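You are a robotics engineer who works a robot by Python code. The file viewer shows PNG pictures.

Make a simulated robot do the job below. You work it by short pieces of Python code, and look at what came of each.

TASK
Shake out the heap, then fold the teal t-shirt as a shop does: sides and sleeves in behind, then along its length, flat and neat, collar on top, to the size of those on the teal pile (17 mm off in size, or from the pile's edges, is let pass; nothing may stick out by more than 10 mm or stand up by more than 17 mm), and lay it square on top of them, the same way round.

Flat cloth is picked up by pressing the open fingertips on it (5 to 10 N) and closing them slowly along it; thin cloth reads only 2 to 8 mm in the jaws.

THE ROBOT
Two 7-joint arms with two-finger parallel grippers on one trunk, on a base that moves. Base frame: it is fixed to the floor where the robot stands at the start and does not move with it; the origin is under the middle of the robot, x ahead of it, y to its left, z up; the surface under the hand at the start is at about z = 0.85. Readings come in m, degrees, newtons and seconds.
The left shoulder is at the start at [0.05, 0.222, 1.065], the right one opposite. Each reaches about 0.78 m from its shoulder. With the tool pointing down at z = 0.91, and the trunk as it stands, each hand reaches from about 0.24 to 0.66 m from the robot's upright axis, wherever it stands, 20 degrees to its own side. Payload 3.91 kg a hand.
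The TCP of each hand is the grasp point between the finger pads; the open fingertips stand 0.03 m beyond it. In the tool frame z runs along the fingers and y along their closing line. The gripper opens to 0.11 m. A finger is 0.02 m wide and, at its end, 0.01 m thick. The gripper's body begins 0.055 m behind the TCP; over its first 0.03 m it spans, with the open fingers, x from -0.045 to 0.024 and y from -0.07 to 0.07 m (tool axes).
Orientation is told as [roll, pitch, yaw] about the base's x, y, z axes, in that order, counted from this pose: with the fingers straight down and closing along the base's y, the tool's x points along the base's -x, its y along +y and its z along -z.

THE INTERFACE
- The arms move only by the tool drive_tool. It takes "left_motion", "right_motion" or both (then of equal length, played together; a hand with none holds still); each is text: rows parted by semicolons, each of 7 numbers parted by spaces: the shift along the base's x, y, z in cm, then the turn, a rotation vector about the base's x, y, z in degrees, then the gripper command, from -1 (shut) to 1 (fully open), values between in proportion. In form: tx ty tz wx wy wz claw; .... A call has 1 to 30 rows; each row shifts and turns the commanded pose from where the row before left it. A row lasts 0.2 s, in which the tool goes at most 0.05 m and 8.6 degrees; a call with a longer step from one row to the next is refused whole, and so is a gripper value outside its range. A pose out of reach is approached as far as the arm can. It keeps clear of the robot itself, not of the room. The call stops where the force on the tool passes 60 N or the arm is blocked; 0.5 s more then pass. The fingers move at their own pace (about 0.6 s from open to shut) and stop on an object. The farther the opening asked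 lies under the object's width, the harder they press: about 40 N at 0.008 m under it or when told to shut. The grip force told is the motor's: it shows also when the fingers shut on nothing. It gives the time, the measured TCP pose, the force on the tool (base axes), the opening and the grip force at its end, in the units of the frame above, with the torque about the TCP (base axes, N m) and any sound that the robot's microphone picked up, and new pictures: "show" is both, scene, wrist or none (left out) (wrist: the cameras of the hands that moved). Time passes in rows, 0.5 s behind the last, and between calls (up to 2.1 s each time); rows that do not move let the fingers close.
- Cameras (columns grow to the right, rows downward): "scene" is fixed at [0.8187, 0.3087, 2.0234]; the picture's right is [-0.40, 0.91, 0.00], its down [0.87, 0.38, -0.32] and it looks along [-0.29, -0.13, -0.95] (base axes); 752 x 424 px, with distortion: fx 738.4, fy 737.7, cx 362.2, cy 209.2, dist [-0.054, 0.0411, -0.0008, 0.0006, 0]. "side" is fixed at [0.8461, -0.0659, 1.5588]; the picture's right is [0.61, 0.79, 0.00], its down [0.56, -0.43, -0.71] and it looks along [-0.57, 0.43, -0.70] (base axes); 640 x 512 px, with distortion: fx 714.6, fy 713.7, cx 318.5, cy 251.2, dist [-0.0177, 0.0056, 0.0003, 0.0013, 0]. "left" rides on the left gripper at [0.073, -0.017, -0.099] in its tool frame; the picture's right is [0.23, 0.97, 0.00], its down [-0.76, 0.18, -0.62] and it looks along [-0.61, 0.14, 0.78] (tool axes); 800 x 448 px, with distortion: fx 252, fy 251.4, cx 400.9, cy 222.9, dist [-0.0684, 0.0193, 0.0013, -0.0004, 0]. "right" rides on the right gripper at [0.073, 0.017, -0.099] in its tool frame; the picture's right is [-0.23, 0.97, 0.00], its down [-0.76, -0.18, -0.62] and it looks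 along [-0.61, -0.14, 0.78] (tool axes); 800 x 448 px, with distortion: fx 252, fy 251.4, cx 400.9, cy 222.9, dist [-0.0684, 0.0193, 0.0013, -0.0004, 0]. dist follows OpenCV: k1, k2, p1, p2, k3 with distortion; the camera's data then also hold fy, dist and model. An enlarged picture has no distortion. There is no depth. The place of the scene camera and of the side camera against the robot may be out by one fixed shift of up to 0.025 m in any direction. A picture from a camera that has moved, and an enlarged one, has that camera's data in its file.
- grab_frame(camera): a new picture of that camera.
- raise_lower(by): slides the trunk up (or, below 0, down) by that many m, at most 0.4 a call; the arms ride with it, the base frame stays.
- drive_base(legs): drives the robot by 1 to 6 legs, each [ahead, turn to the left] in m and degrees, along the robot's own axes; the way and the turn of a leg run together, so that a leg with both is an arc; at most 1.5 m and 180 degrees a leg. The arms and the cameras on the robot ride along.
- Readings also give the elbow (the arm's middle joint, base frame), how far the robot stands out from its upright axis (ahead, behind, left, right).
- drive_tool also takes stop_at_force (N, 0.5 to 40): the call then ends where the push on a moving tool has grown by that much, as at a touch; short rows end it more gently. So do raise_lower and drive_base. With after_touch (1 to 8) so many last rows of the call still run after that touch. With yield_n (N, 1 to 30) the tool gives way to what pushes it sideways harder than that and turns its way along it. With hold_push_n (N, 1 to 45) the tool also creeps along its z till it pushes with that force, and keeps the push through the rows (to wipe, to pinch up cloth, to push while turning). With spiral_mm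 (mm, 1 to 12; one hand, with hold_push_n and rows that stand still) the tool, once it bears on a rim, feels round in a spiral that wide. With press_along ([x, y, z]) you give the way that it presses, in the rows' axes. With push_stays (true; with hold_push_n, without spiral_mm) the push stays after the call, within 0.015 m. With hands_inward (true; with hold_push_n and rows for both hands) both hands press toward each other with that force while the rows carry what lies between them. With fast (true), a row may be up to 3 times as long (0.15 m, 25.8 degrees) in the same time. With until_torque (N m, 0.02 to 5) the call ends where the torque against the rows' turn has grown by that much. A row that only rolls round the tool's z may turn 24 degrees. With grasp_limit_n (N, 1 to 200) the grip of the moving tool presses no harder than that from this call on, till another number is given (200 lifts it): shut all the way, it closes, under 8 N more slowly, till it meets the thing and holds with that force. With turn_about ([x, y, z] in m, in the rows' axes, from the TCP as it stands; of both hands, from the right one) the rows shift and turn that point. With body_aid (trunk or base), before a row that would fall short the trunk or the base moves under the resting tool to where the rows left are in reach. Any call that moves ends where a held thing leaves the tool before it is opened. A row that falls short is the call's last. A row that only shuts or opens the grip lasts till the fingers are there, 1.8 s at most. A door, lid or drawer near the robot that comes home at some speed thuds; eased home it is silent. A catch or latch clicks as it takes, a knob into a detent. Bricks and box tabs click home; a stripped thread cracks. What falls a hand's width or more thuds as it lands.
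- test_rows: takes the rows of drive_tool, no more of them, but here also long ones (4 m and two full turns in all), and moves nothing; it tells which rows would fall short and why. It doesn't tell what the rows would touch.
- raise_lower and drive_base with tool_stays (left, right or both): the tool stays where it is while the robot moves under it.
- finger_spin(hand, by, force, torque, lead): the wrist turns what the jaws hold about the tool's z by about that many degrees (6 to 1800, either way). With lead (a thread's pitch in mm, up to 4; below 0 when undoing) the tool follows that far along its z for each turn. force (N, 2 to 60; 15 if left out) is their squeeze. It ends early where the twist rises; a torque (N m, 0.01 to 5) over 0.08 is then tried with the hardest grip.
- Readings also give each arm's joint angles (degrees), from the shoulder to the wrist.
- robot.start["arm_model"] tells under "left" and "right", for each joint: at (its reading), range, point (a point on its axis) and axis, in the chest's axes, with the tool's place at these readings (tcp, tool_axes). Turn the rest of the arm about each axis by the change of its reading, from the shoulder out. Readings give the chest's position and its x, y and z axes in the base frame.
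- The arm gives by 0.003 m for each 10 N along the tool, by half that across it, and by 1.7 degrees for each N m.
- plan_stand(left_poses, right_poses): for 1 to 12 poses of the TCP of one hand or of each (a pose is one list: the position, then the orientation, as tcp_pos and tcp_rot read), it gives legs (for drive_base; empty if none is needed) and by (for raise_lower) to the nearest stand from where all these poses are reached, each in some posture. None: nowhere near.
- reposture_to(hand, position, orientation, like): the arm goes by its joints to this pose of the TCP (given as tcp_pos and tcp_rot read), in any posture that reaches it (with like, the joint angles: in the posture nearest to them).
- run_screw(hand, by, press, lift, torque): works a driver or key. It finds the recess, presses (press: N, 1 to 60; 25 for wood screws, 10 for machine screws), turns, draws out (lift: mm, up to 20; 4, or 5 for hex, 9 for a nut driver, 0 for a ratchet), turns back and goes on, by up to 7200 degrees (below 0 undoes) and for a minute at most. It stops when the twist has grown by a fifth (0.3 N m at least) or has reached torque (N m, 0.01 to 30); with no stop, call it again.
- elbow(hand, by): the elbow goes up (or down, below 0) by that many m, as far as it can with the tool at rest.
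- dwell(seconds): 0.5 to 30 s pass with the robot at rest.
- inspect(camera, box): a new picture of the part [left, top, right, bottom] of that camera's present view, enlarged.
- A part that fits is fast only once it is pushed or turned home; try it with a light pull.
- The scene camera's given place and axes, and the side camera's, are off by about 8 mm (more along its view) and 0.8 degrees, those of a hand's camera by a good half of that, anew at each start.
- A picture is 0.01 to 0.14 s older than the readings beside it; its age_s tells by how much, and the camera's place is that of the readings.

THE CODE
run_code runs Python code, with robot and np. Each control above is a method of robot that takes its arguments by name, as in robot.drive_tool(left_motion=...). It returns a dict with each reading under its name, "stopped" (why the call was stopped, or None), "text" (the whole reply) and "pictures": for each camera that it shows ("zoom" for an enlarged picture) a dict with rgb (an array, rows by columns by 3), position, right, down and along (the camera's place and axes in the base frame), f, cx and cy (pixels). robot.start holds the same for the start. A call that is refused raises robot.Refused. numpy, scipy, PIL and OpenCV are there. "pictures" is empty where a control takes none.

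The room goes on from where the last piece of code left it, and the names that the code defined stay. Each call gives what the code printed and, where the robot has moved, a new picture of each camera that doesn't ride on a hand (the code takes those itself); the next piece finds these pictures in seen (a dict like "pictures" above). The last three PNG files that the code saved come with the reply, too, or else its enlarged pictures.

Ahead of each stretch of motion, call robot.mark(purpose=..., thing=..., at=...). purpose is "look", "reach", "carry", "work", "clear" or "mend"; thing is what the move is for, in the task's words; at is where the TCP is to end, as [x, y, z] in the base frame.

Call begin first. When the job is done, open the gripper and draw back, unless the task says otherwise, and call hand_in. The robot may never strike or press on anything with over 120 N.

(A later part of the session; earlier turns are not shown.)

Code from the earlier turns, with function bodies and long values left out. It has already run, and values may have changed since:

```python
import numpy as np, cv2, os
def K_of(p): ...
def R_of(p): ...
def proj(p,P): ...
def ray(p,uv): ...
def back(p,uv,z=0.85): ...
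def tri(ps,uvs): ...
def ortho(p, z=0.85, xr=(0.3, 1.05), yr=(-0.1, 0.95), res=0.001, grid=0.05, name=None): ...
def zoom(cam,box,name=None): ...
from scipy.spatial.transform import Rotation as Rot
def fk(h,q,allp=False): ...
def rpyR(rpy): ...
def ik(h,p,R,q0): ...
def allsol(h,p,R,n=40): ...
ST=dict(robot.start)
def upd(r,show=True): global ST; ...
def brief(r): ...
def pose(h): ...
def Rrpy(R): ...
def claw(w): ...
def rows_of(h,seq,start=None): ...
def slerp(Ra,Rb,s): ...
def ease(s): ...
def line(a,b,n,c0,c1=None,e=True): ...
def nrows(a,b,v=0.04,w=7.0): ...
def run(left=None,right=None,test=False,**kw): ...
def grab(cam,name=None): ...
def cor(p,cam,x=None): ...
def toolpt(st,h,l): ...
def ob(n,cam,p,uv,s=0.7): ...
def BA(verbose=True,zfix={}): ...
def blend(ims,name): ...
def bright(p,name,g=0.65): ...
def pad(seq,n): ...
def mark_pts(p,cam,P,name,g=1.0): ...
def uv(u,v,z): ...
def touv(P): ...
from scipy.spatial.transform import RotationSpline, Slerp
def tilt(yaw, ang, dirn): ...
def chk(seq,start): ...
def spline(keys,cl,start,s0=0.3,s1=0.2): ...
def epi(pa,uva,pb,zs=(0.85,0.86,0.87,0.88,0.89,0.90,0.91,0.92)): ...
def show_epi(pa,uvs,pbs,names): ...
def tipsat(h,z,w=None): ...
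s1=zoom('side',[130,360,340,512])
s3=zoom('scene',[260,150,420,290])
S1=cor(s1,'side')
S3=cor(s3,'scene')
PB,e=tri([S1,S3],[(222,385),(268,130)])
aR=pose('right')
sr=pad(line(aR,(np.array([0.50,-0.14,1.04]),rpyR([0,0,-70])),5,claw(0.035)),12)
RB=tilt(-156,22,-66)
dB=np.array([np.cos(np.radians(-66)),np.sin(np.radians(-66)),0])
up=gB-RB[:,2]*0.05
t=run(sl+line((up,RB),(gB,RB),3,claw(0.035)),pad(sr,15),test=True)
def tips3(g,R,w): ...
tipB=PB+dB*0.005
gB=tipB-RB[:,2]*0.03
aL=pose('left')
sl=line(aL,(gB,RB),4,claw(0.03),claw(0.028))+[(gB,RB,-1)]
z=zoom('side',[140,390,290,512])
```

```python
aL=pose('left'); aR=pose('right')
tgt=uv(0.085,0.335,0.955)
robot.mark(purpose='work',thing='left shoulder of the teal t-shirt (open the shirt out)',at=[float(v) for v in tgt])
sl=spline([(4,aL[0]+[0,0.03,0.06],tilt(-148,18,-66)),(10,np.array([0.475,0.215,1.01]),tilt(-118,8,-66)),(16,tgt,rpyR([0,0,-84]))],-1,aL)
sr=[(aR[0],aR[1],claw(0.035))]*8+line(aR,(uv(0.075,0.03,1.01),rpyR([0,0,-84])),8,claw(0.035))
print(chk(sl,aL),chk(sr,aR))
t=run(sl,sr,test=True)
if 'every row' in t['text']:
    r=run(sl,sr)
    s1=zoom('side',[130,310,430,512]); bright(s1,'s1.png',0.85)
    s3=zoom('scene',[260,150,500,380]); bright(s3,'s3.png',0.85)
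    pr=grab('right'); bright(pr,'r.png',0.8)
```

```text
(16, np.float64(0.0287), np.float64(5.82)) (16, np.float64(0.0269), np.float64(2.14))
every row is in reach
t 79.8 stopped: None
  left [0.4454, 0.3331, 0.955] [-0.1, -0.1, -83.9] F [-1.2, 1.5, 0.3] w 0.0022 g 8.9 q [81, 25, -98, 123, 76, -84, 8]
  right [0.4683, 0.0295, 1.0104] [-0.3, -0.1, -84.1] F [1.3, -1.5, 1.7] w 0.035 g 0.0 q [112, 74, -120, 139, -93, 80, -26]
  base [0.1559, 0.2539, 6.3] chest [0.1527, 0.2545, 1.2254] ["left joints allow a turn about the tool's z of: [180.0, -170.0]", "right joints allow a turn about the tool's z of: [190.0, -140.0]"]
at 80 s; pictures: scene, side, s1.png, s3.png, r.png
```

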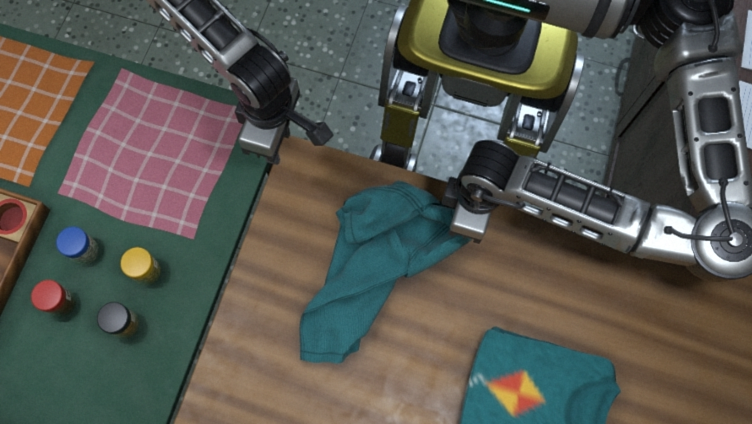

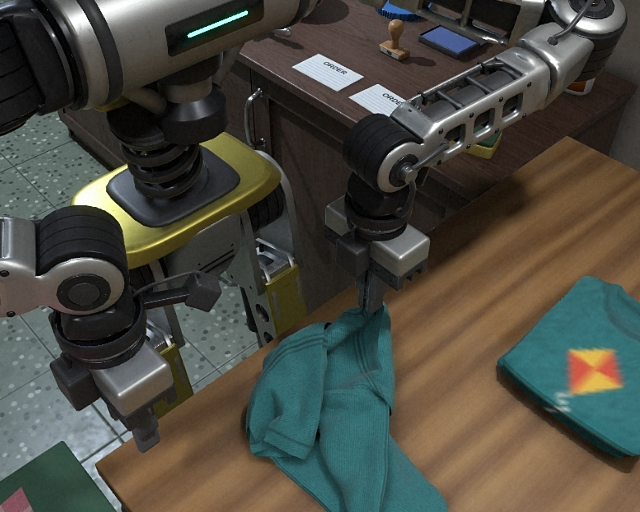

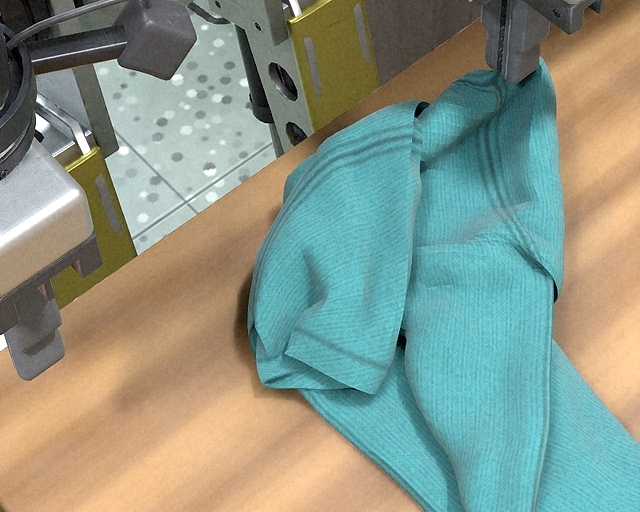

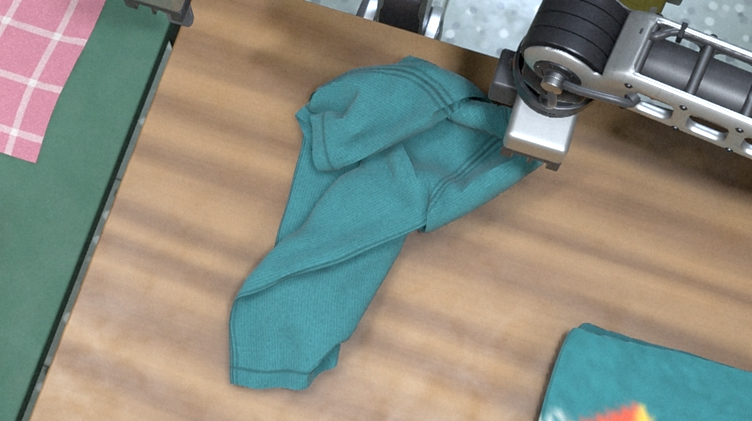

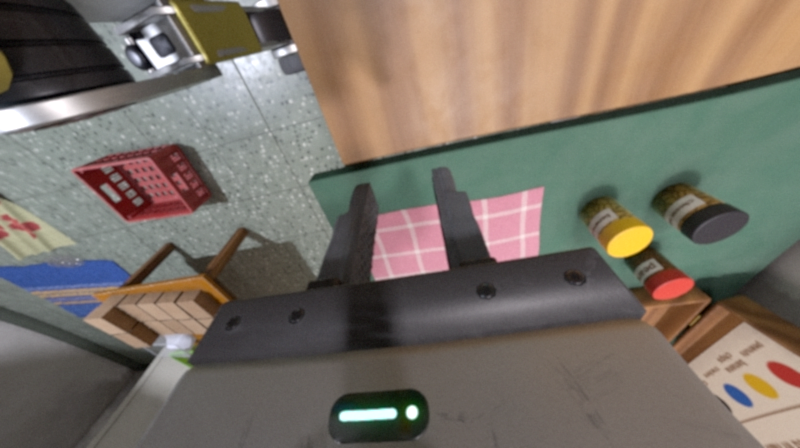

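```python
aL=pose('left')
tgt=np.array([0.55,0.30,1.38]); Rt=tilt(-84,20,-30)
robot.mark(purpose='work',thing='teal t-shirt (shake out the heap)',at=[float(v) for v in tgt])
sl=spline([(8,np.array([0.51,0.31,1.17]),tilt(-84,8,-30)),(17,tgt,Rt)],-1,aL)
print(chk(sl,aL))
t=run(sl,test=True)
if 'every row' in t['text']:
    r=run(sl)
    s1=zoom('side',[230,0,540,250]); bright(s1,'s1.png',0.85)
    s2=zoom('side',[230,200,540,450]); bright(s2,'s2.png',0.85)
    s3=zoom('scene',[330,150,540,330]); bright(s3,'s3.png',0.85)
```

```text
(17, np.float64(0.0346), np.float64(1.33))
every row is in reach
t 83.9 stopped: None
  left [0.5497, 0.3002, 1.3808] [16.3, -11.7, -86.1] F [-1.0, 0.0, -2.6] w 0.0022 g 9.0 q [127, 14, -73, 77, 111, -104, -18]
  right [0.4679, 0.0294, 1.0099] [-0.3, 0.0, -84.0] F [0.1, 1.4, 1.2] w 0.035 g 0.1 q [112, 74, -120, 139, -92, 80, -26]
  base [0.1559, 0.254, 6.3] chest [0.1528, 0.2547, 1.2243] ["left joints allow a turn about the tool's z of: [150.0, -210.0]"]
at 86 s; pictures: scene, side, s1.png, s2.png, s3.png
```

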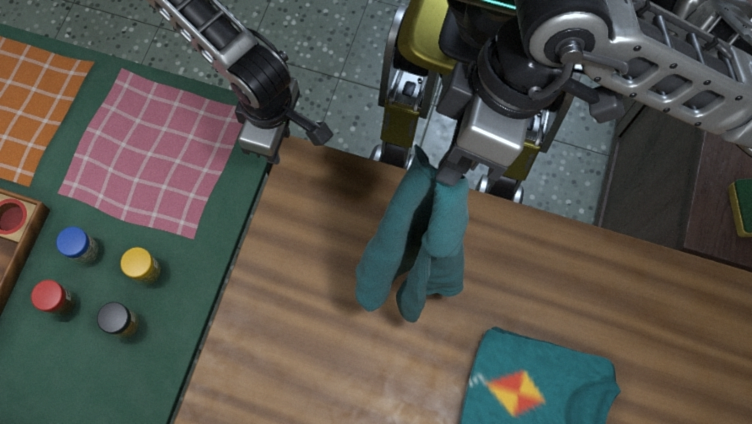

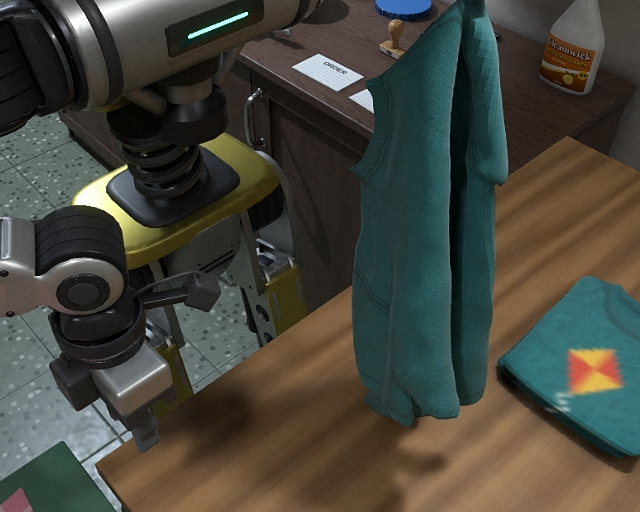

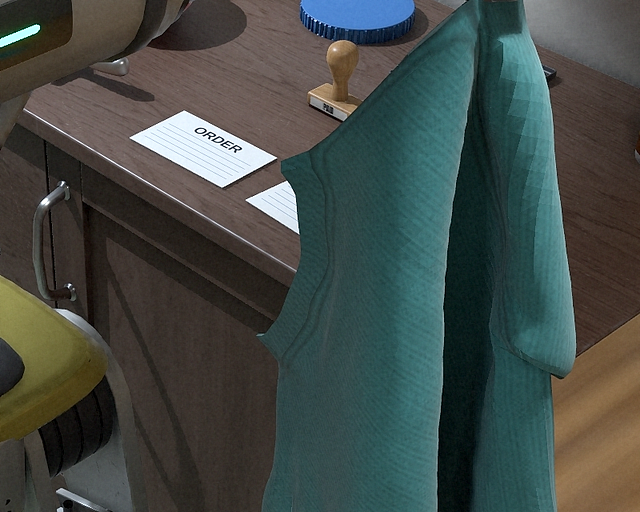

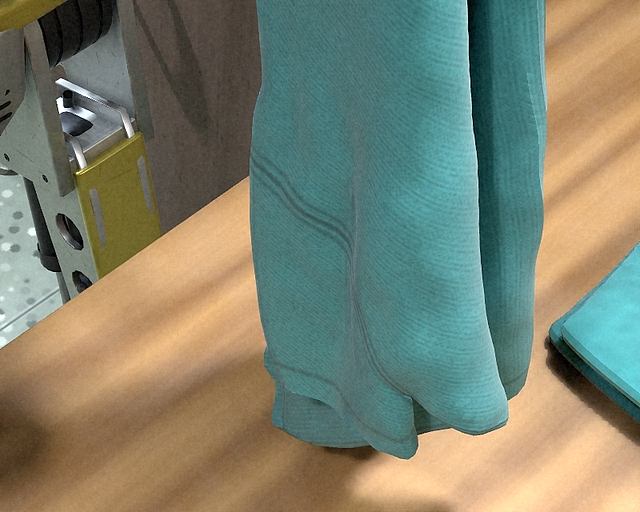

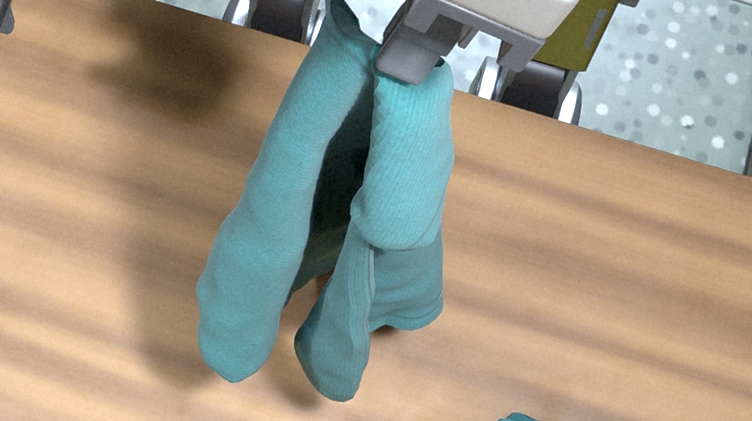

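```python
s1=zoom('side',[230,0,540,250]); s2=zoom('side',[230,200,540,450]); s3=zoom('scene',[330,130,540,330]); bright(s3,'s3.png',0.85); bright(s2,'s2.png',0.85); bright(s1,'s1.png',0.85)
S1=cor(s1,'side');S2=cor(s2,'side');S3=cor(s3,'scene')
tipL=toolpt(ST,'left',[0,0,0.03]); print(tipL)
for n,P,uv_ in(('neck1',S1,(282,161)),('neck2',S1,(260,335)),('shoulder',S2,(250,155)),('cuff',S2,(266,360))):
    print(n)
    for z in np.arange(1.32,0.9,-0.02):
        X=back(P,[uv_],z)[0]
        if 0.40<X[0]<0.62: print('  ',X,round(np.linalg.norm(X-tipL),3),proj(S3,X)[0].round())
```

```text
[0.558 0.295 1.353]
neck1
   [0.55  0.215 1.32 ] 0.087 [246.  42.]
   [0.525 0.237 1.3  ] 0.085 [306.  32.]
   [0.5   0.259 1.28 ] 0.1 [362.  22.]
   [0.475 0.281 1.26 ] 0.126 [415.  13.]
   [0.45  0.303 1.24 ] 0.157 [465.   4.]
   [0.425 0.325 1.22 ] 0.191 [513.  -4.]
neck2
   [0.614 0.154 1.32 ] 0.155 [ 76. 109.]
   [0.595 0.171 1.3  ] 0.139 [128. 102.]
   [0.575 0.188 1.28 ] 0.13 [177.  95.]
   [0.555 0.205 1.26 ] 0.129 [223.  89.]
   [0.536 0.222 1.24 ] 0.136 [267.  83.]
   [0.516 0.239 1.22 ] 0.15 [308.  77.]
   [0.496 0.256 1.2  ] 0.169 [348.  72.]
   [0.476 0.273 1.18 ] 0.192 [385.  67.]
   [0.457 0.29  1.16 ] 0.218 [420.  62.]
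   [0.437 0.307 1.14 ] 0.245 [454.  57.]
   [0.417 0.324 1.12 ] 0.274 [486.  53.]
shoulder
   [0.607 0.161 1.22 ] 0.194 [110. 168.]
   [0.593 0.174 1.2  ] 0.198 [144. 165.]
   [0.578 0.186 1.18 ] 0.205 [176. 163.]
   [0.564 0.198 1.16 ] 0.215 [206. 160.]
   [0.55  0.211 1.14 ] 0.229 [235. 158.]
   [0.535 0.223 1.12 ] 0.244 [263. 156.]
   [0.521 0.236 1.1  ] 0.262 [289. 154.]
   [0.507 0.248 1.08 ] 0.281 [315. 152.]
   [0.492 0.261 1.06 ] 0.302 [339. 150.]
   [0.478 0.273 1.04 ] 0.324 [362. 148.]
   [0.464 0.285 1.02 ] 0.346 [384. 147.]
   [0.449 0.298 1.   ] 0.369 [405. 145.]
   [0.435 0.31  0.98 ] 0.393 [426. 143.]
   [0.421 0.323 0.96 ] 0.417 [446. 142.]
   [0.406 0.335 0.94 ] 0.442 [464. 140.]
cuff
   [0.619 0.164 1.12 ] 0.274 [117. 240.]
   [0.609 0.174 1.1  ] 0.285 [140. 240.]
   [0.598 0.183 1.08 ] 0.297 [163. 239.]
   [0.587 0.193 1.06 ] 0.311 [184. 239.]
   [0.577 0.203 1.04 ] 0.326 [205. 239.]
   [0.566 0.212 1.02 ] 0.343 [225. 239.]
   [0.556 0.222 1.   ] 0.36 [244. 239.]
   [0.545 0.232 0.98 ] 0.378 [263. 239.]
   [0.535 0.242 0.96 ] 0.397 [280. 238.]
   [0.524 0.251 0.94 ] 0.416 [297. 238.]
   [0.514 0.261 0.92 ] 0.436 [314. 238.]
at 86 s; pictures: s3.png, s2.png, s1.png
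```

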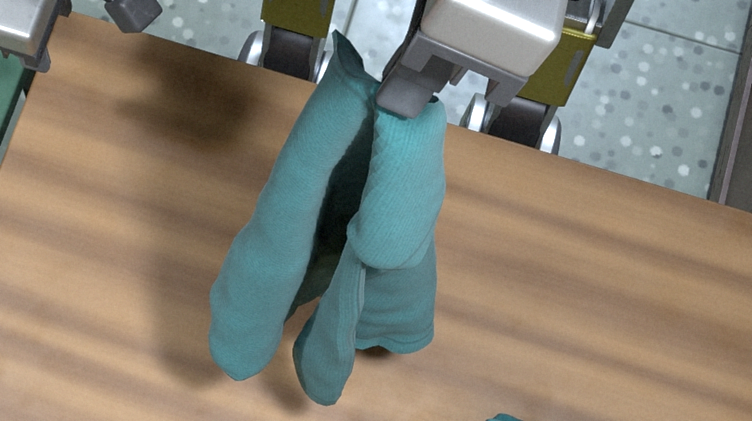

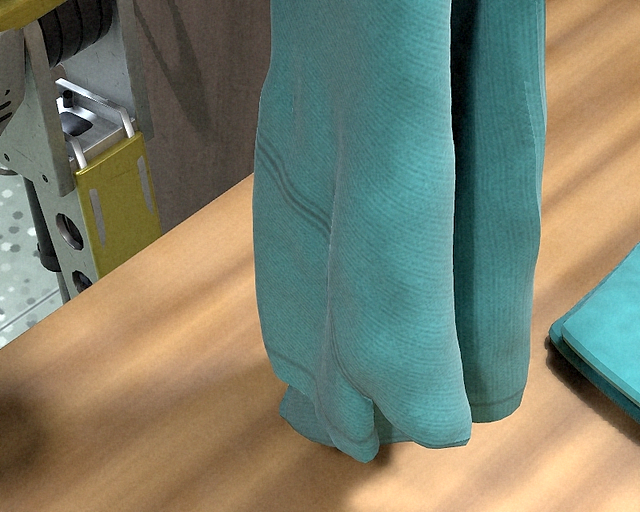

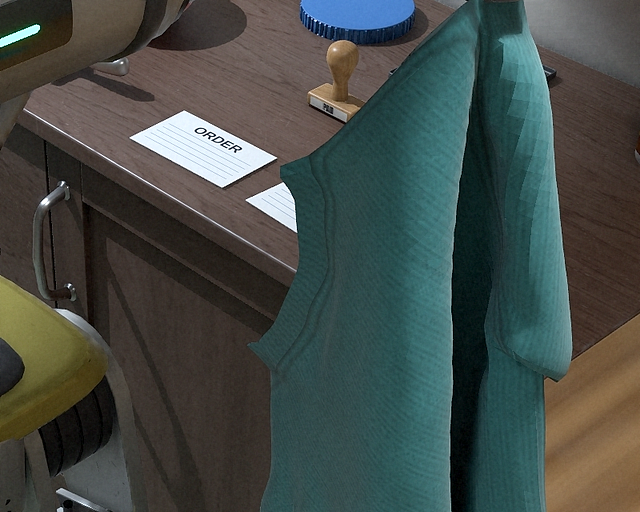

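```python
aL=pose('left'); aR=pose('right')
def horiz(hd,dip=0): return tilt(hd-180,90-dip,hd)
tL=np.array([0.595,0.315,1.355]); RL=tilt(-14,20,-20)
sl=spline([(11,tL+[-0.005,0,0.025],tilt(-22,20,-20)),(16,tL,RL)],-1,aL)
tR=np.array([0.565,0.085,1.085]); RR=horiz(80,5)
sr=line(aR,(tR,RR),16,claw(0.035),claw(0.07))
print(chk(sl,aL),chk(sr,aR))
t=run(sl,sr,test=True)
if 'every row' in t['text']:
    robot.mark(purpose='reach',thing='right shoulder of the teal t-shirt',at=[0.59,0.23,1.08])
    r=run(sl,sr)
    pr=grab('right'); bright(pr,'r.png',0.8)
```

```text
(16, np.float64(0.0072), np.float64(5.62)) (16, np.float64(0.0105), np.float64(6.72))
every row is in reach
t 90.0 stopped: None
  left [0.5956, 0.3152, 1.3547] [-1.9, -19.7, -13.4] F [-0.3, 2.2, -0.6] w 0.0021 g 9.3 q [128, 14, -83, 73, 110, -99, 45]
  right [0.5656, 0.0849, 1.085] [3.0, 84.8, -97.1] F [1.5, -0.3, 2.0] w 0.071 g 0.0 q [92, 84, -117, 113, 7, 44, -118]
  base [0.1559, 0.2539, 6.3] chest [0.1529, 0.2546, 1.2249] ["left joints allow a turn about the tool's z of: [220.0, -150.0]", "right joints allow a turn about the tool's z of: [290.0, -50.0]"]
at 91 s; pictures: scene, side, r.png
```

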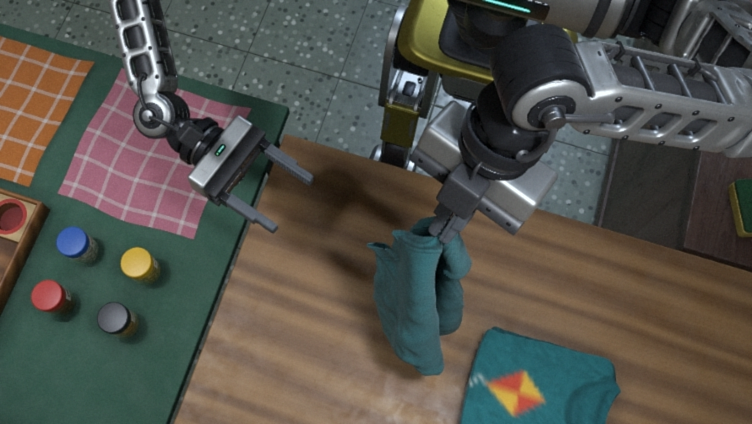

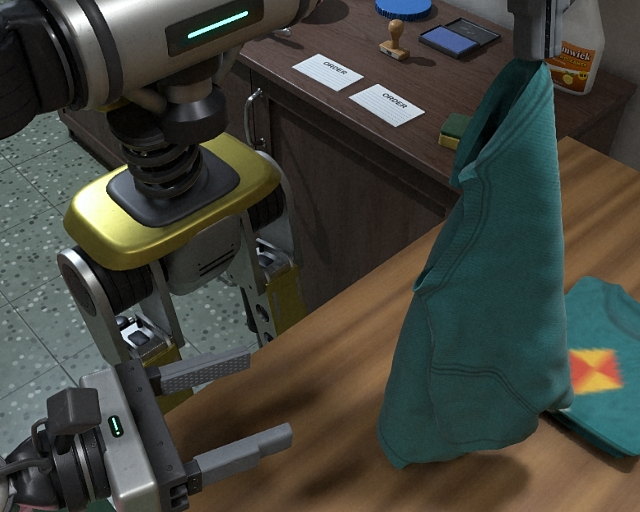

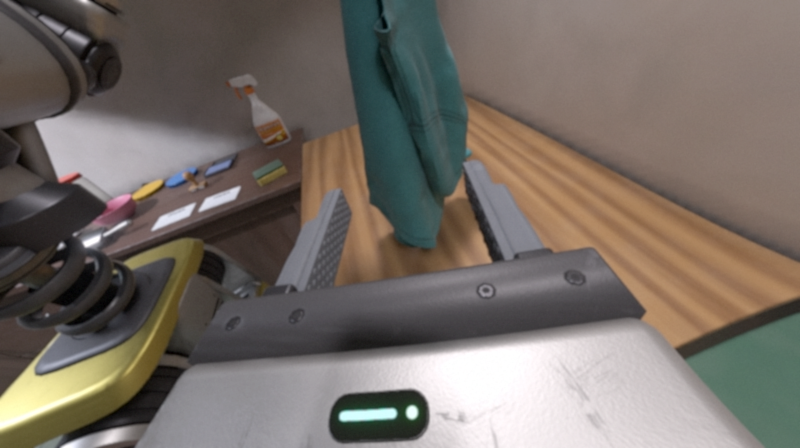

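```python
s2=zoom('side',[360,230,600,480]); bright(s2,'s2.png',0.85)
s3=zoom('scene',[340,210,500,385]); bright(s3,'s3.png',0.85)
s4=zoom('right',[300,0,520,215]); bright(s4,'s4.png',0.85)
```

```text
at 91 s; pictures: s2.png, s3.png, s4.png
```

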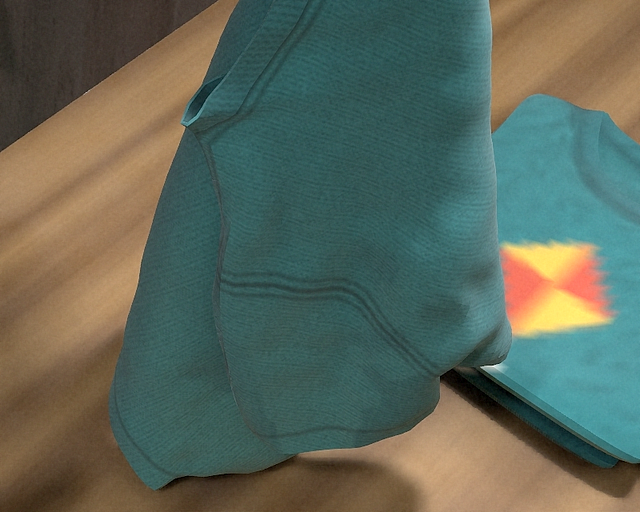

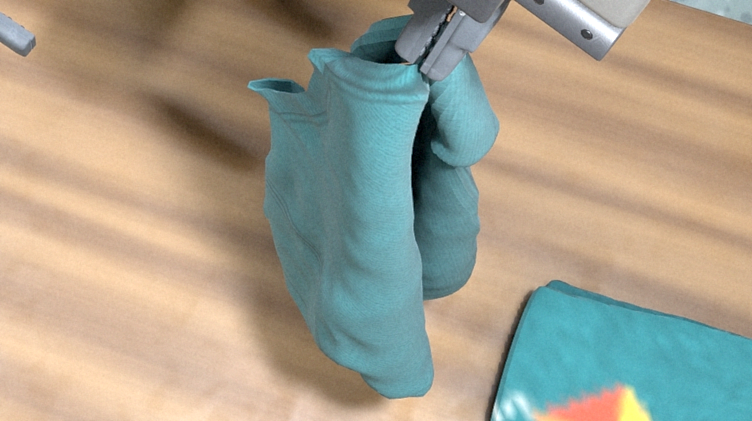

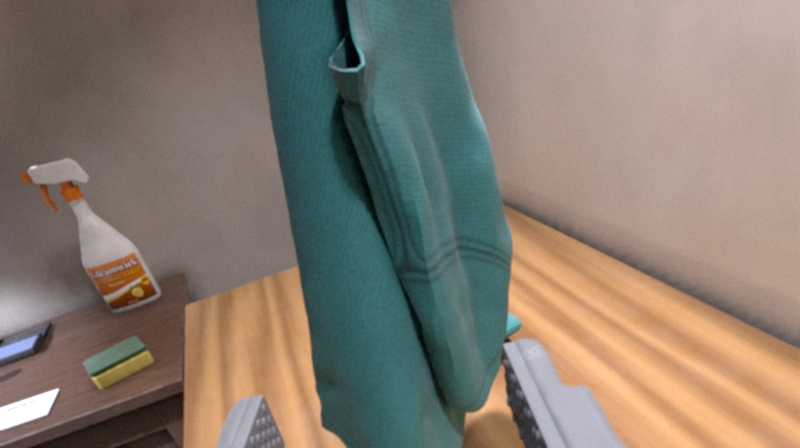

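```python
S2=cor(s2,'side');S3=cor(s3,'scene');S4=cor(s4,'right')
print('neck',tri([S2,S3,S4],[(184,124),(249,85),(345,70)]))
print('shoulder',tri([S2,S3,S4],[(219,288),(266,188),(403,272)]),tri([S2,S4],[(219,288),(403,272)]))
print('armhole mid',tri([S2,S4],[(345,292),(508,262)]))
print('armhole 1/4',tri([S2,S4],[(270,288),(455,250)]))
print('cuff',tri([S2,S4],[(258,452),(470,410)]))
print('hem corner',tri([S2,cor(pr,'right')],[(155,490),(432,248)]))
print('edge of other fold', [back(S2,[(160,210)],z)[0] for z in(1.0,1.05,1.1)], [proj(S4,back(S2,[(160,210)],z))[0] for z in(0.95,1.0,1.05,1.1)])
```

```text
neck (array([0.597, 0.233, 1.151]), [np.float64(0.0012894697976168377), np.float64(0.003314710865941109), np.float64(0.004120988447651682)])
shoulder (array([0.615, 0.254, 1.054]), [np.float64(0.004084178543943794), np.float64(0.010423497968328936), np.float64(0.012636681459729735)]) (array([0.609, 0.254, 1.054]), [np.float64(0.007726743593439113), np.float64(0.007726743593439019)])
armhole mid (array([0.66 , 0.282, 1.046]), [np.float64(0.014918260886122898), np.float64(0.014918260886123136)])
armhole 1/4 (array([0.634, 0.262, 1.06 ]), [np.float64(0.001190203549086657), np.float64(0.0011902035490865572)])
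cuff (array([0.638, 0.275, 0.931]), [np.float64(0.004311900149577384), np.float64(0.004311900149577183)])
hem corner (array([0.597, 0.254, 0.853]), [np.float64(0.002957400404919656), np.float64(0.002957400404919703)])
edge of other fold [array([0.541, 0.29 , 1.   ]), array([0.569, 0.26 , 1.05 ]), array([0.596, 0.229, 1.1  ])] [array([303.069, 408.133]), array([320.835, 364.336]), array([345.808, 302.769]), array([383.492, 209.868])]
at 91 s; pictures: none, as the robot has not moved
```

```python
aR=pose('right')
hd=58; RR=horiz(hd,5); dv=RR[:,2]
PS=np.array([0.612,0.254,1.056])
pre=PS-dv*0.065
sr=line(aR,(pre,RR),7,claw(0.07),claw(0.05))+[(pre,RR,claw(0.05))]*3
t=run(right=sr,test=True)
if 'every row' in t['text']:
    r=run(right=sr)
    s2=zoom('side',[360,250,560,460]); bright(s2,'s2.png',0.85)
    s3=zoom('scene',[320,210,480,385]); bright(s3,'s3.png',0.85)
    s4=zoom('right',[250,20,570,260]); bright(s4,'s4.png',0.85)
```

```text
every row is in reach
t 93.5 stopped: None
  left [0.5956, 0.3153, 1.3546] [-2.0, -19.7, -13.4] F [0.3, 2.3, -0.7] w 0.0021 g 8.7 q [128, 14, -83, 73, 110, -99, 45]
  right [0.5768, 0.1983, 1.0613] [-0.4, 84.8, -122.5] F [0.7, -2.6, 0.9] w 0.0501 g 0.0 q [16, 59, -39, 129, 47, -9, -173]
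  base [0.1559, 0.2539, 6.3] chest [0.1528, 0.2547, 1.2243] ["right joints allow a turn about the tool's z of: [330.0, -130.0]"]
at 94 s; pictures: scene, side, s2.png, s3.png, s4.png
```

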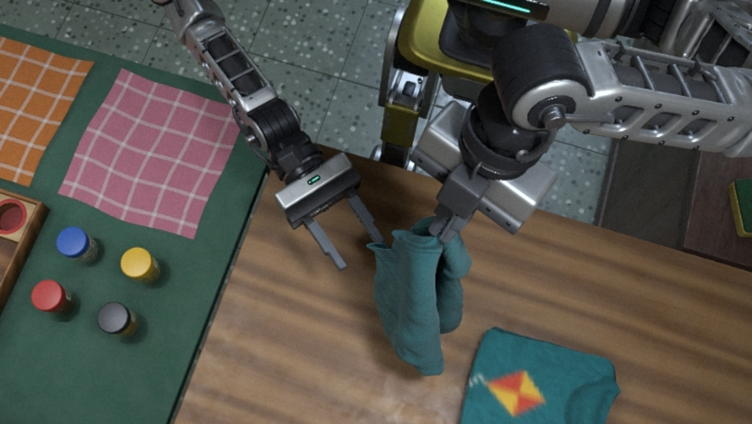

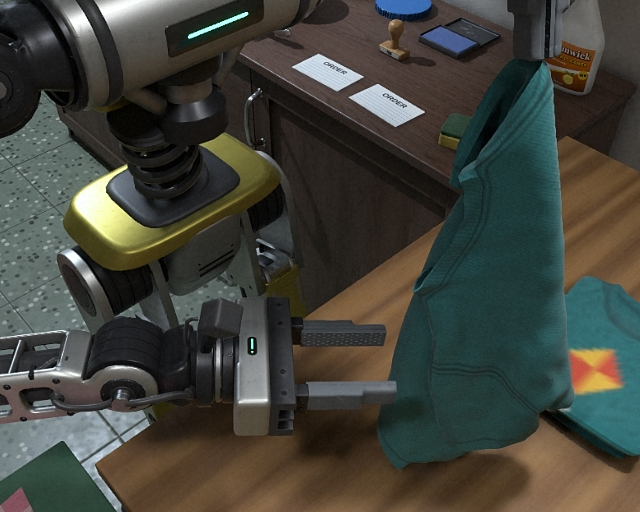

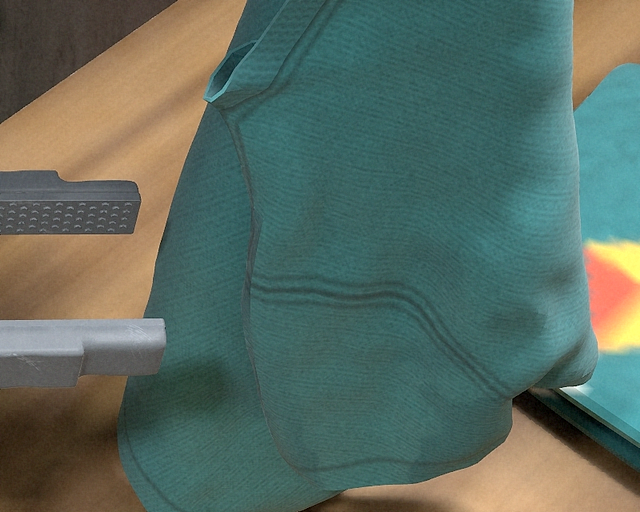

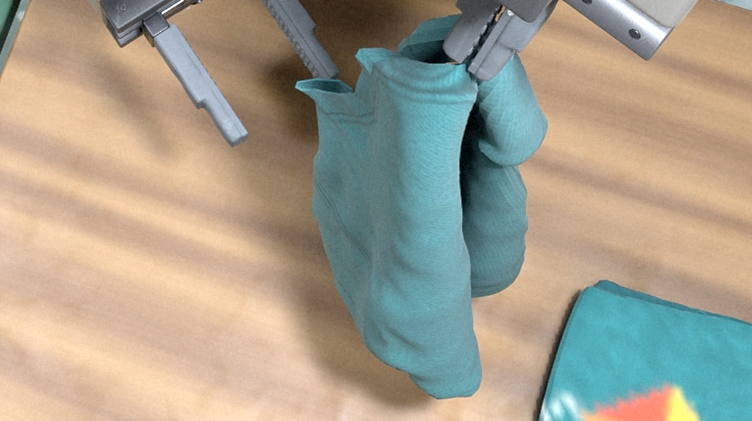

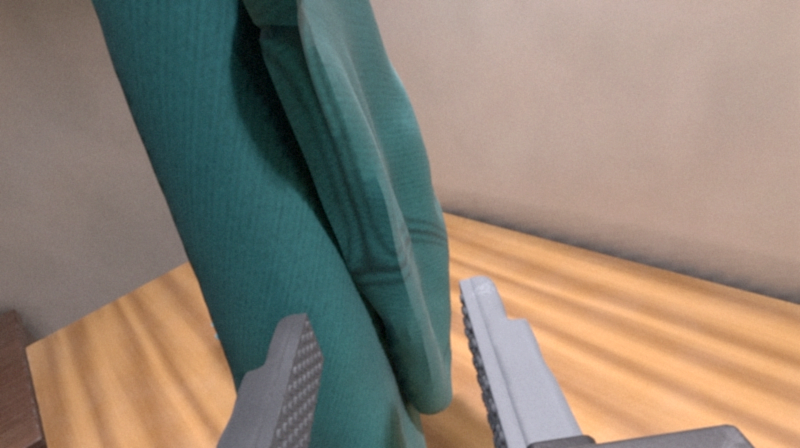

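```python
S2=cor(s2,'side');S3=cor(s3,'scene');S4=cor(s4,'right')
print(tri([S2,S4],[(249,293),(400,272)]),tri([S2,S4],[(249,293),(385,276)]))
print(tri([S2,S4],[(300,293),(415,240)]),tri([S2,S4],[(400,297),(446,238)]))
print('seam',tri([S4,cor(pr,'right')],[(368,278),(405,130)]))
for z in(1.045,1.05,1.055,1.06): X=back(S4,[(370,277)],z)[0]; print(X,proj(S2,X),proj(S3,X))
aR=pose('right')
gS=np.array([0.612,0.256,1.056])+dv*0.016-dv*0.03
seq=line(aR,(gS,RR),3,claw(0.05))
hold=(uv(0.20,0.11,1.31),rpyR([0,0,-84]))
seq2=line((gS,RR),hold,18,-1)
run(right=seq+seq2,test=True);
```

```text
(array([0.616, 0.251, 1.055]), [np.float64(0.0015834796979518283), np.float64(0.001583479697951889)]) (array([0.613, 0.255, 1.052]), [np.float64(0.003834295498095752), np.float64(0.003834295498095924)])
(array([0.63, 0.26, 1.06]), [np.float64(3.573770207520925e-05), np.float64(3.573770207534268e-05)]) (array([0.654, 0.284, 1.049]), [np.float64(0.009685144077527423), np.float64(0.009685144077527269)])
seam (array([0.594, 0.236, 1.068]), [np.float64(0.0023998690179390693), np.float64(0.0023998690179390476)])
[0.614 0.277 1.045] [[294.978 264.908]] [[361.001 188.683]]
[0.61  0.269 1.05 ] [[273.827 260.921]] [[350.445 175.222]]
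[0.606 0.261 1.055] [[252.34 256.87]] [[339.83  161.687]]
[0.603 0.253 1.06 ] [[230.509 252.754]] [[329.156 148.076]]
every row is in reach
at 94 s; pictures: scene, side
```

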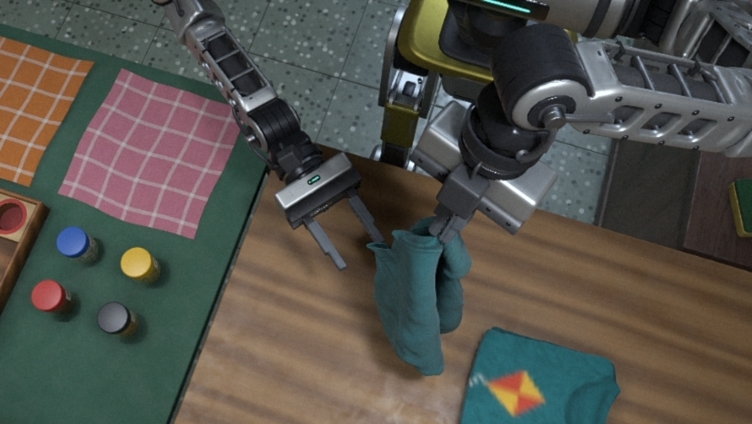

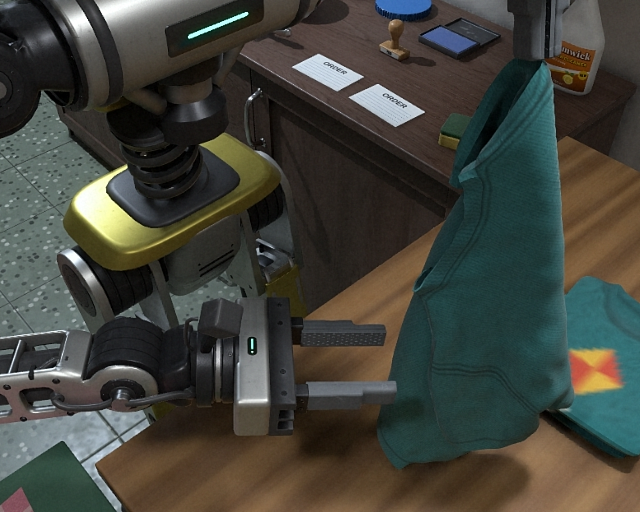

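```python
side_=np.array([np.sin(np.radians(hd)),-np.cos(np.radians(hd)),0])
gS=np.array([0.611,0.253,1.055])+dv*0.016-dv*0.03+side_*0.005
aR=pose('right')
seq=line(aR,(gS,RR),5,claw(0.036),claw(0.032))
r=run(right=seq)
s4=zoom('right',[250,20,570,260]); bright(s4,'s4.png',0.85)
s2=zoom('side',[360,250,560,460]); bright(s2,'s2.png',0.85)
```

```text
t 95.0 stopped: None
  left [0.5957, 0.3152, 1.3545] [-2.0, -19.7, -13.4] F [0.0, 3.4, -1.0] w 0.0021 g 8.5 q [128, 14, -83, 73, 110, -99, 45]
  right [0.6087, 0.2388, 1.0567] [-2.8, 85.1, -125.0] F [1.0, -1.4, 0.8] w 0.032 g 0.1 q [28, 50, -49, 121, 36, -12, -163]
  base [0.1559, 0.254, 6.3] chest [0.1529, 0.2546, 1.2248] ["right joints allow a turn about the tool's z of: [260.0, -140.0]"]
at 96 s; pictures: scene, side, s4.png, s2.png
```

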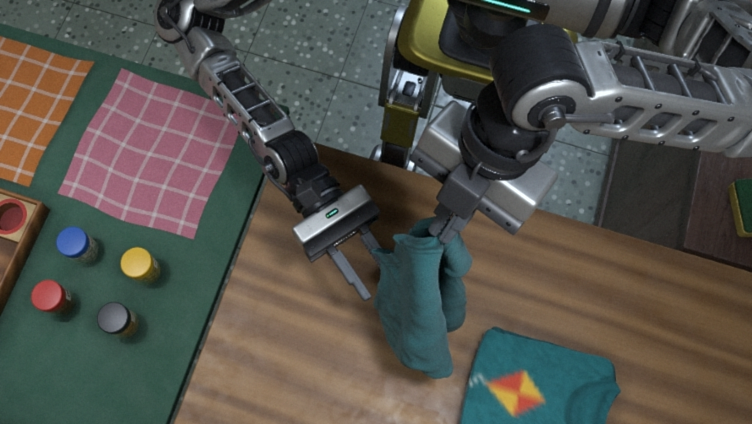

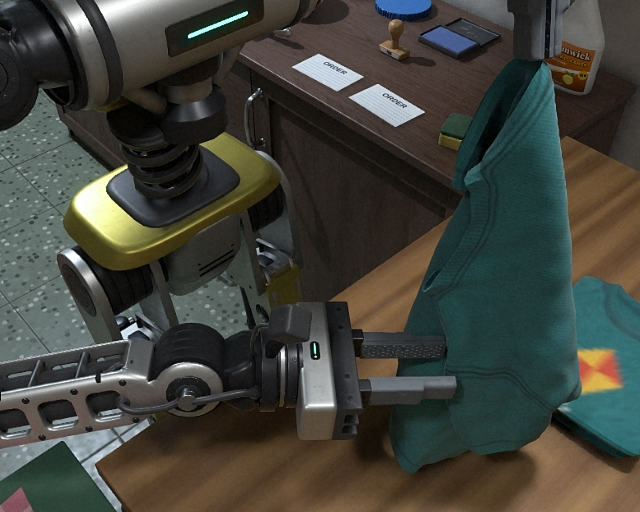

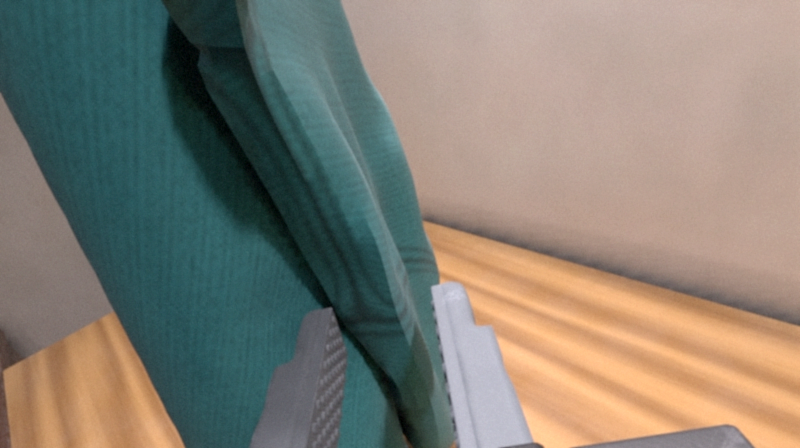

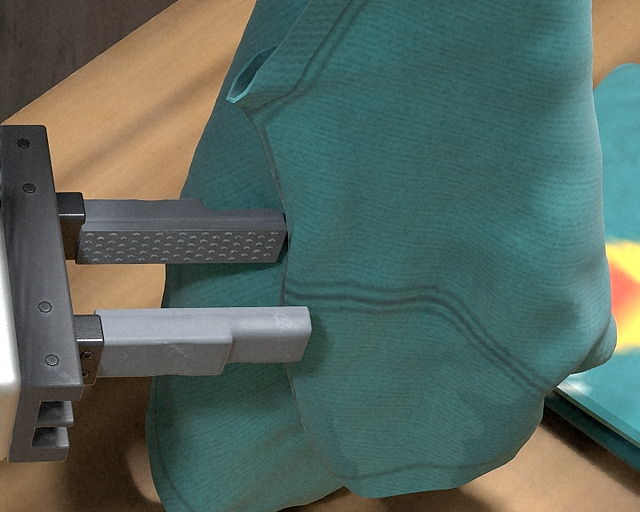

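```python
aR=pose('right'); g2=gS+dv*0.008+side_*0.003
seq=[(aR[0],RR,claw(0.02))]+line((aR[0],RR),(g2,RR),3,claw(0.02))+[(g2,RR,-1)]
r=run(right=seq)
s4=zoom('right',[250,20,570,260]); bright(s4,'s4.png',0.85)
s2=zoom('side',[360,250,560,460]); bright(s2,'s2.png',0.85)
```

```text
t 102.5 stopped: None
  left [0.5957, 0.3153, 1.3545] [-2.0, -19.7, -13.4] F [-2.1, 1.7, -3.4] w 0.0021 g 8.6 q [128, 14, -83, 73, 110, -99, 45]
  right [0.6143, 0.2438, 1.0551] [1.0, 85.1, -120.8] F [0.1, -2.9, 1.0] w 0.0022 g 9.7 q [32, 50, -54, 120, 30, -10, -155]
  base [0.1559, 0.254, 6.3] chest [0.1529, 0.2547, 1.2251] ["right joints allow a turn about the tool's z of: [270.0, -140.0]"]
at 103 s; pictures: scene, side, s4.png, s2.png
```

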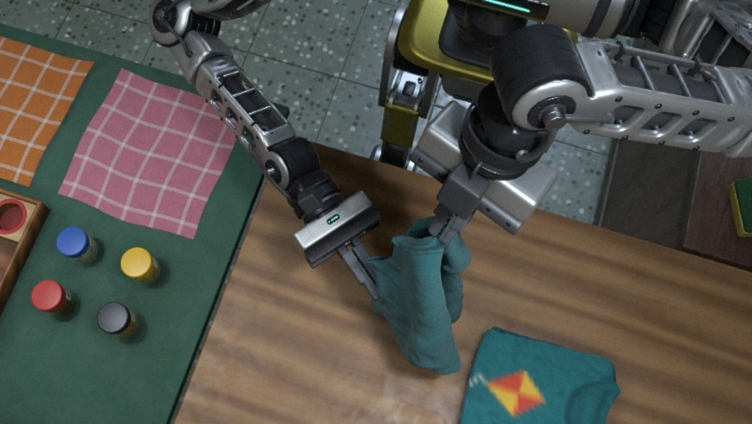

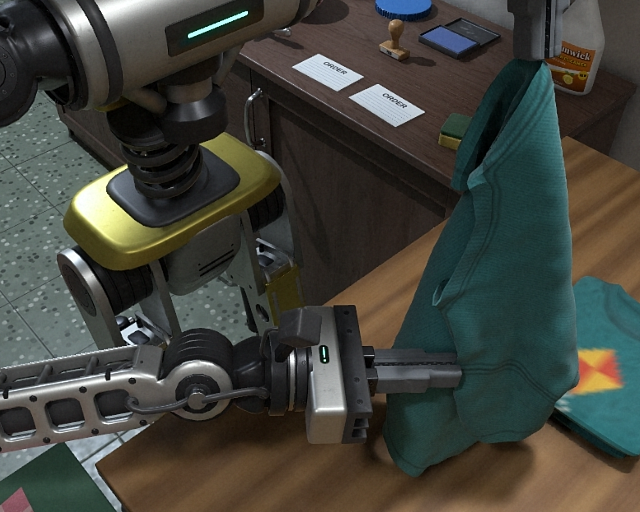

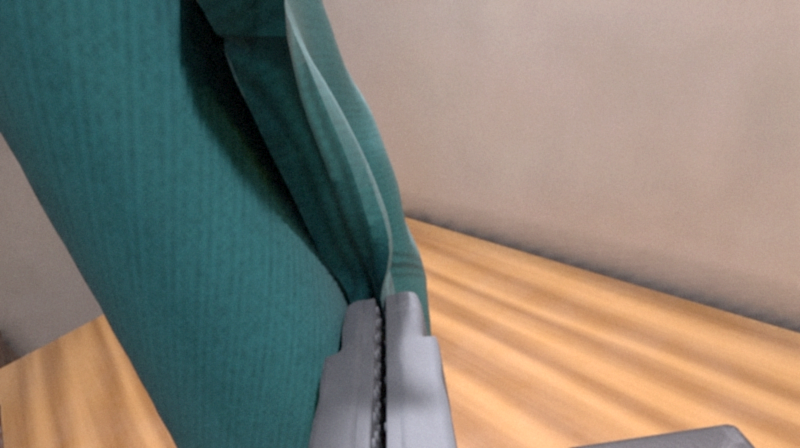

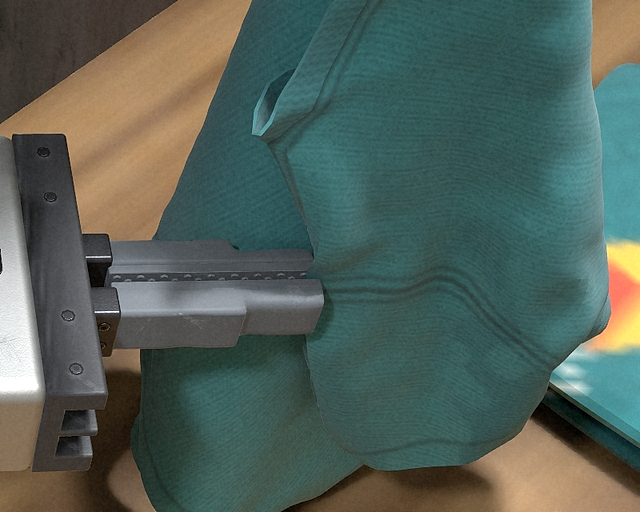

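```python
def tip_of(h): return toolpt(ST,h,[0,0,0.03])
def tipseq(seq): return [(p-R[:,2]*0.03,R,c) for p,R,c in seq]
tL0,tR0=tip_of('left'),tip_of('right'); RL0=pose('left')[1]; RR0=pose('right')[1]
print(tL0,tR0,np.linalg.norm(tL0-tR0))
Rh=tilt(-84,15,6)
VC=0.235
tL1,tR1=uv(0.26,VC+0.134,1.30),uv(0.26,VC-0.134,1.30)
n=22
m0,m1=(tL0+tR0)/2,(tL1+tR1)/2; d0,d1=(tL0-tR0),(tL1-tR1)
rv=np.cross(d0,d1); ang=np.arctan2(np.linalg.norm(rv),d0@d1); rv/=np.linalg.norm(rv)
gR=Slerp([0,0.25,1],Rot.from_matrix([RR0,horiz(88,18),Rh]))
sl=[];sr=[]
for i in range(1,n+1):
    s=ease(i/n); Lg=np.interp(s,[0,0.2,0.8,1],[np.linalg.norm(d0),0.262,0.26,np.linalg.norm(d1)])
    d=Rot.from_rotvec(rv*ang*s).apply(d0/np.linalg.norm(d0))*Lg; m=m0+(m1-m0)*s
    sl.append((m+d/2,slerp(RL0,Rh,i/n),-1)); sr.append((m-d/2,gR(i/n).as_matrix(),-1))
sl=tipseq(sl); sr=tipseq(sr)
print(chk(sl,pose('left')),chk(sr,pose('right')), max(p[2] for p,_,_ in sl))
t=run(sl,sr,test=True)
if 'every row' in t['text']:
    robot.mark(purpose='work',thing='teal t-shirt (shake out the heap)',at=[float(v) for v in sr[-1][0]])
    r=run(sl,sr)
    print(np.linalg.norm(tip_of('left')-tip_of('right')))
    pl=grab('left'); pr=grab('right'); bright(pl,'l.png',0.8); bright(pr,'r.png',0.8)
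```

```text
[0.605 0.312 1.326] [0.63  0.269 1.053] 0.2781557578380293
(22, np.float64(0.0061), np.float64(3.27)) (22, np.float64(0.0175), np.float64(5.91)) 1.3602225301346613
every row is in reach
t 107.5 stopped: None
  left [0.608, 0.3852, 1.3292] [14.7, -0.2, -84.2] F [0.5, 2.2, 0.0] w 0.0021 g 8.8 q [125, 20, -85, 75, 106, -106, -32]
  right [0.6363, 0.1193, 1.3295] [14.9, -0.1, -83.8] F [0.7, 0.3, -2.4] w 0.0022 g 9.8 q [148, 32, -120, 82, -55, 91, -49]
  base [0.1559, 0.254, 6.3] chest [0.1529, 0.2547, 1.2245] ["left joints allow a turn about the tool's z of: [140.0, -210.0]", "right joints allow a turn about the tool's z of: [230.0, -130.0]"]
0.26729791780102635
at 109 s; pictures: scene, side, l.png, r.png
```

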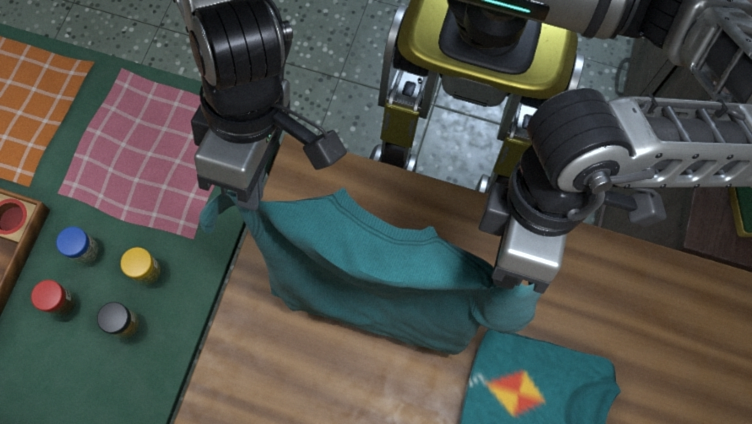

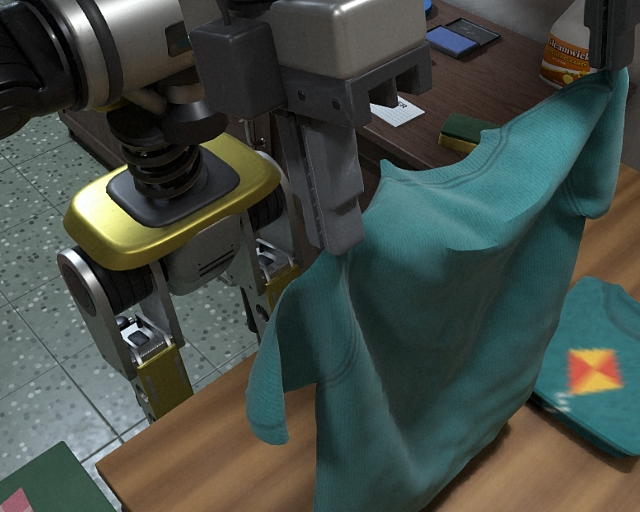

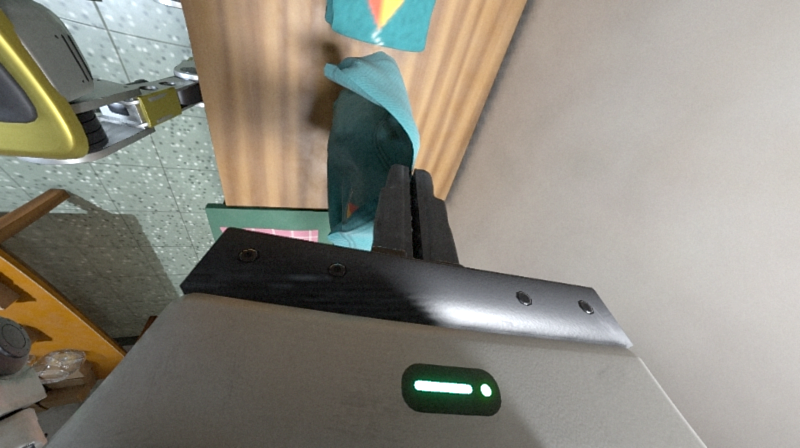

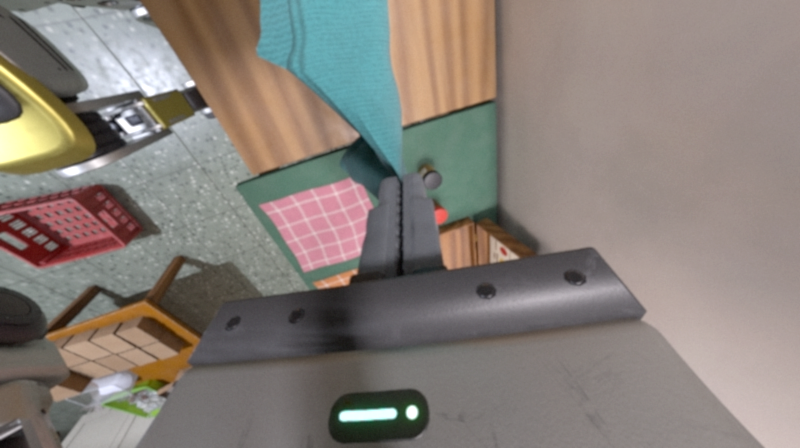

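```python
VC=0.238; HW=0.138
def both(path):
    # path: (u,z,tilt,halfwidth) of the fingertips
    sl=[(uv(u,VC+hw,z),tilt(-84,tl,6),-1) for u,z,tl,hw in path]; sr=[(uv(u,VC-hw,z),tilt(-84,tl,6),-1) for u,z,tl,hw in path]
    return tipseq(sl),tipseq(sr)
path=[(0.262,1.305,17,0.136),(0.265,1.315,19,HW),(0.27,1.33,20,HW),(0.255,1.275,20,HW),(0.28,1.335,20,HW),(0.255,1.275,20,HW),(0.28,1.335,20,HW),(0.255,1.275,20,HW),(0.275,1.315,20,HW),(0.275,1.30,20,HW),(0.275,1.30,20,HW)]
sl,sr=both(path)
print(chk(sl,pose('left')),chk(sr,pose('right')))
t=run(sl,sr,test=True)
if 'every row' in t['text']:
    robot.mark(purpose='work',thing='teal t-shirt (shake it out)',at=[float(v) for v in sr[-1][0]])
    r=run(sl,sr,fast=True)
    print(np.linalg.norm(tip_of('left')-tip_of('right')))
    s3=zoom('scene',[180,150,560,380]); bright(s3,'s3.png',0.85)
    pl=grab('left'); bright(pl,'l.png',0.8)
```

```text
(11, np.float64(0.065), np.float64(2.32)) (11, np.float64(0.065), np.float64(2.11))
every row is in reach
t 112.0 stopped: None
  left [0.6199, 0.3934, 1.3281] [20.3, 0.1, -84.0] F [-1.0, 1.4, 0.2] w 0.0021 g 9.6 q [125, 22, -86, 78, 102, -102, -32]
  right [0.6484, 0.1188, 1.3278] [20.2, 0.3, -84.3] F [-0.3, -0.9, 0.1] w 0.0022 g 9.5 q [146, 34, -117, 85, -61, 88, -46]
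  base [0.1559, 0.254, 6.3] chest [0.1528, 0.2547, 1.2244] ["left joints allow a turn about the tool's z of: [140.0, -210.0]", "right joints allow a turn about the tool's z of: [230.0, -130.0]"]
0.2760311896708609
at 114 s; pictures: scene, side, s3.png, l.png
```

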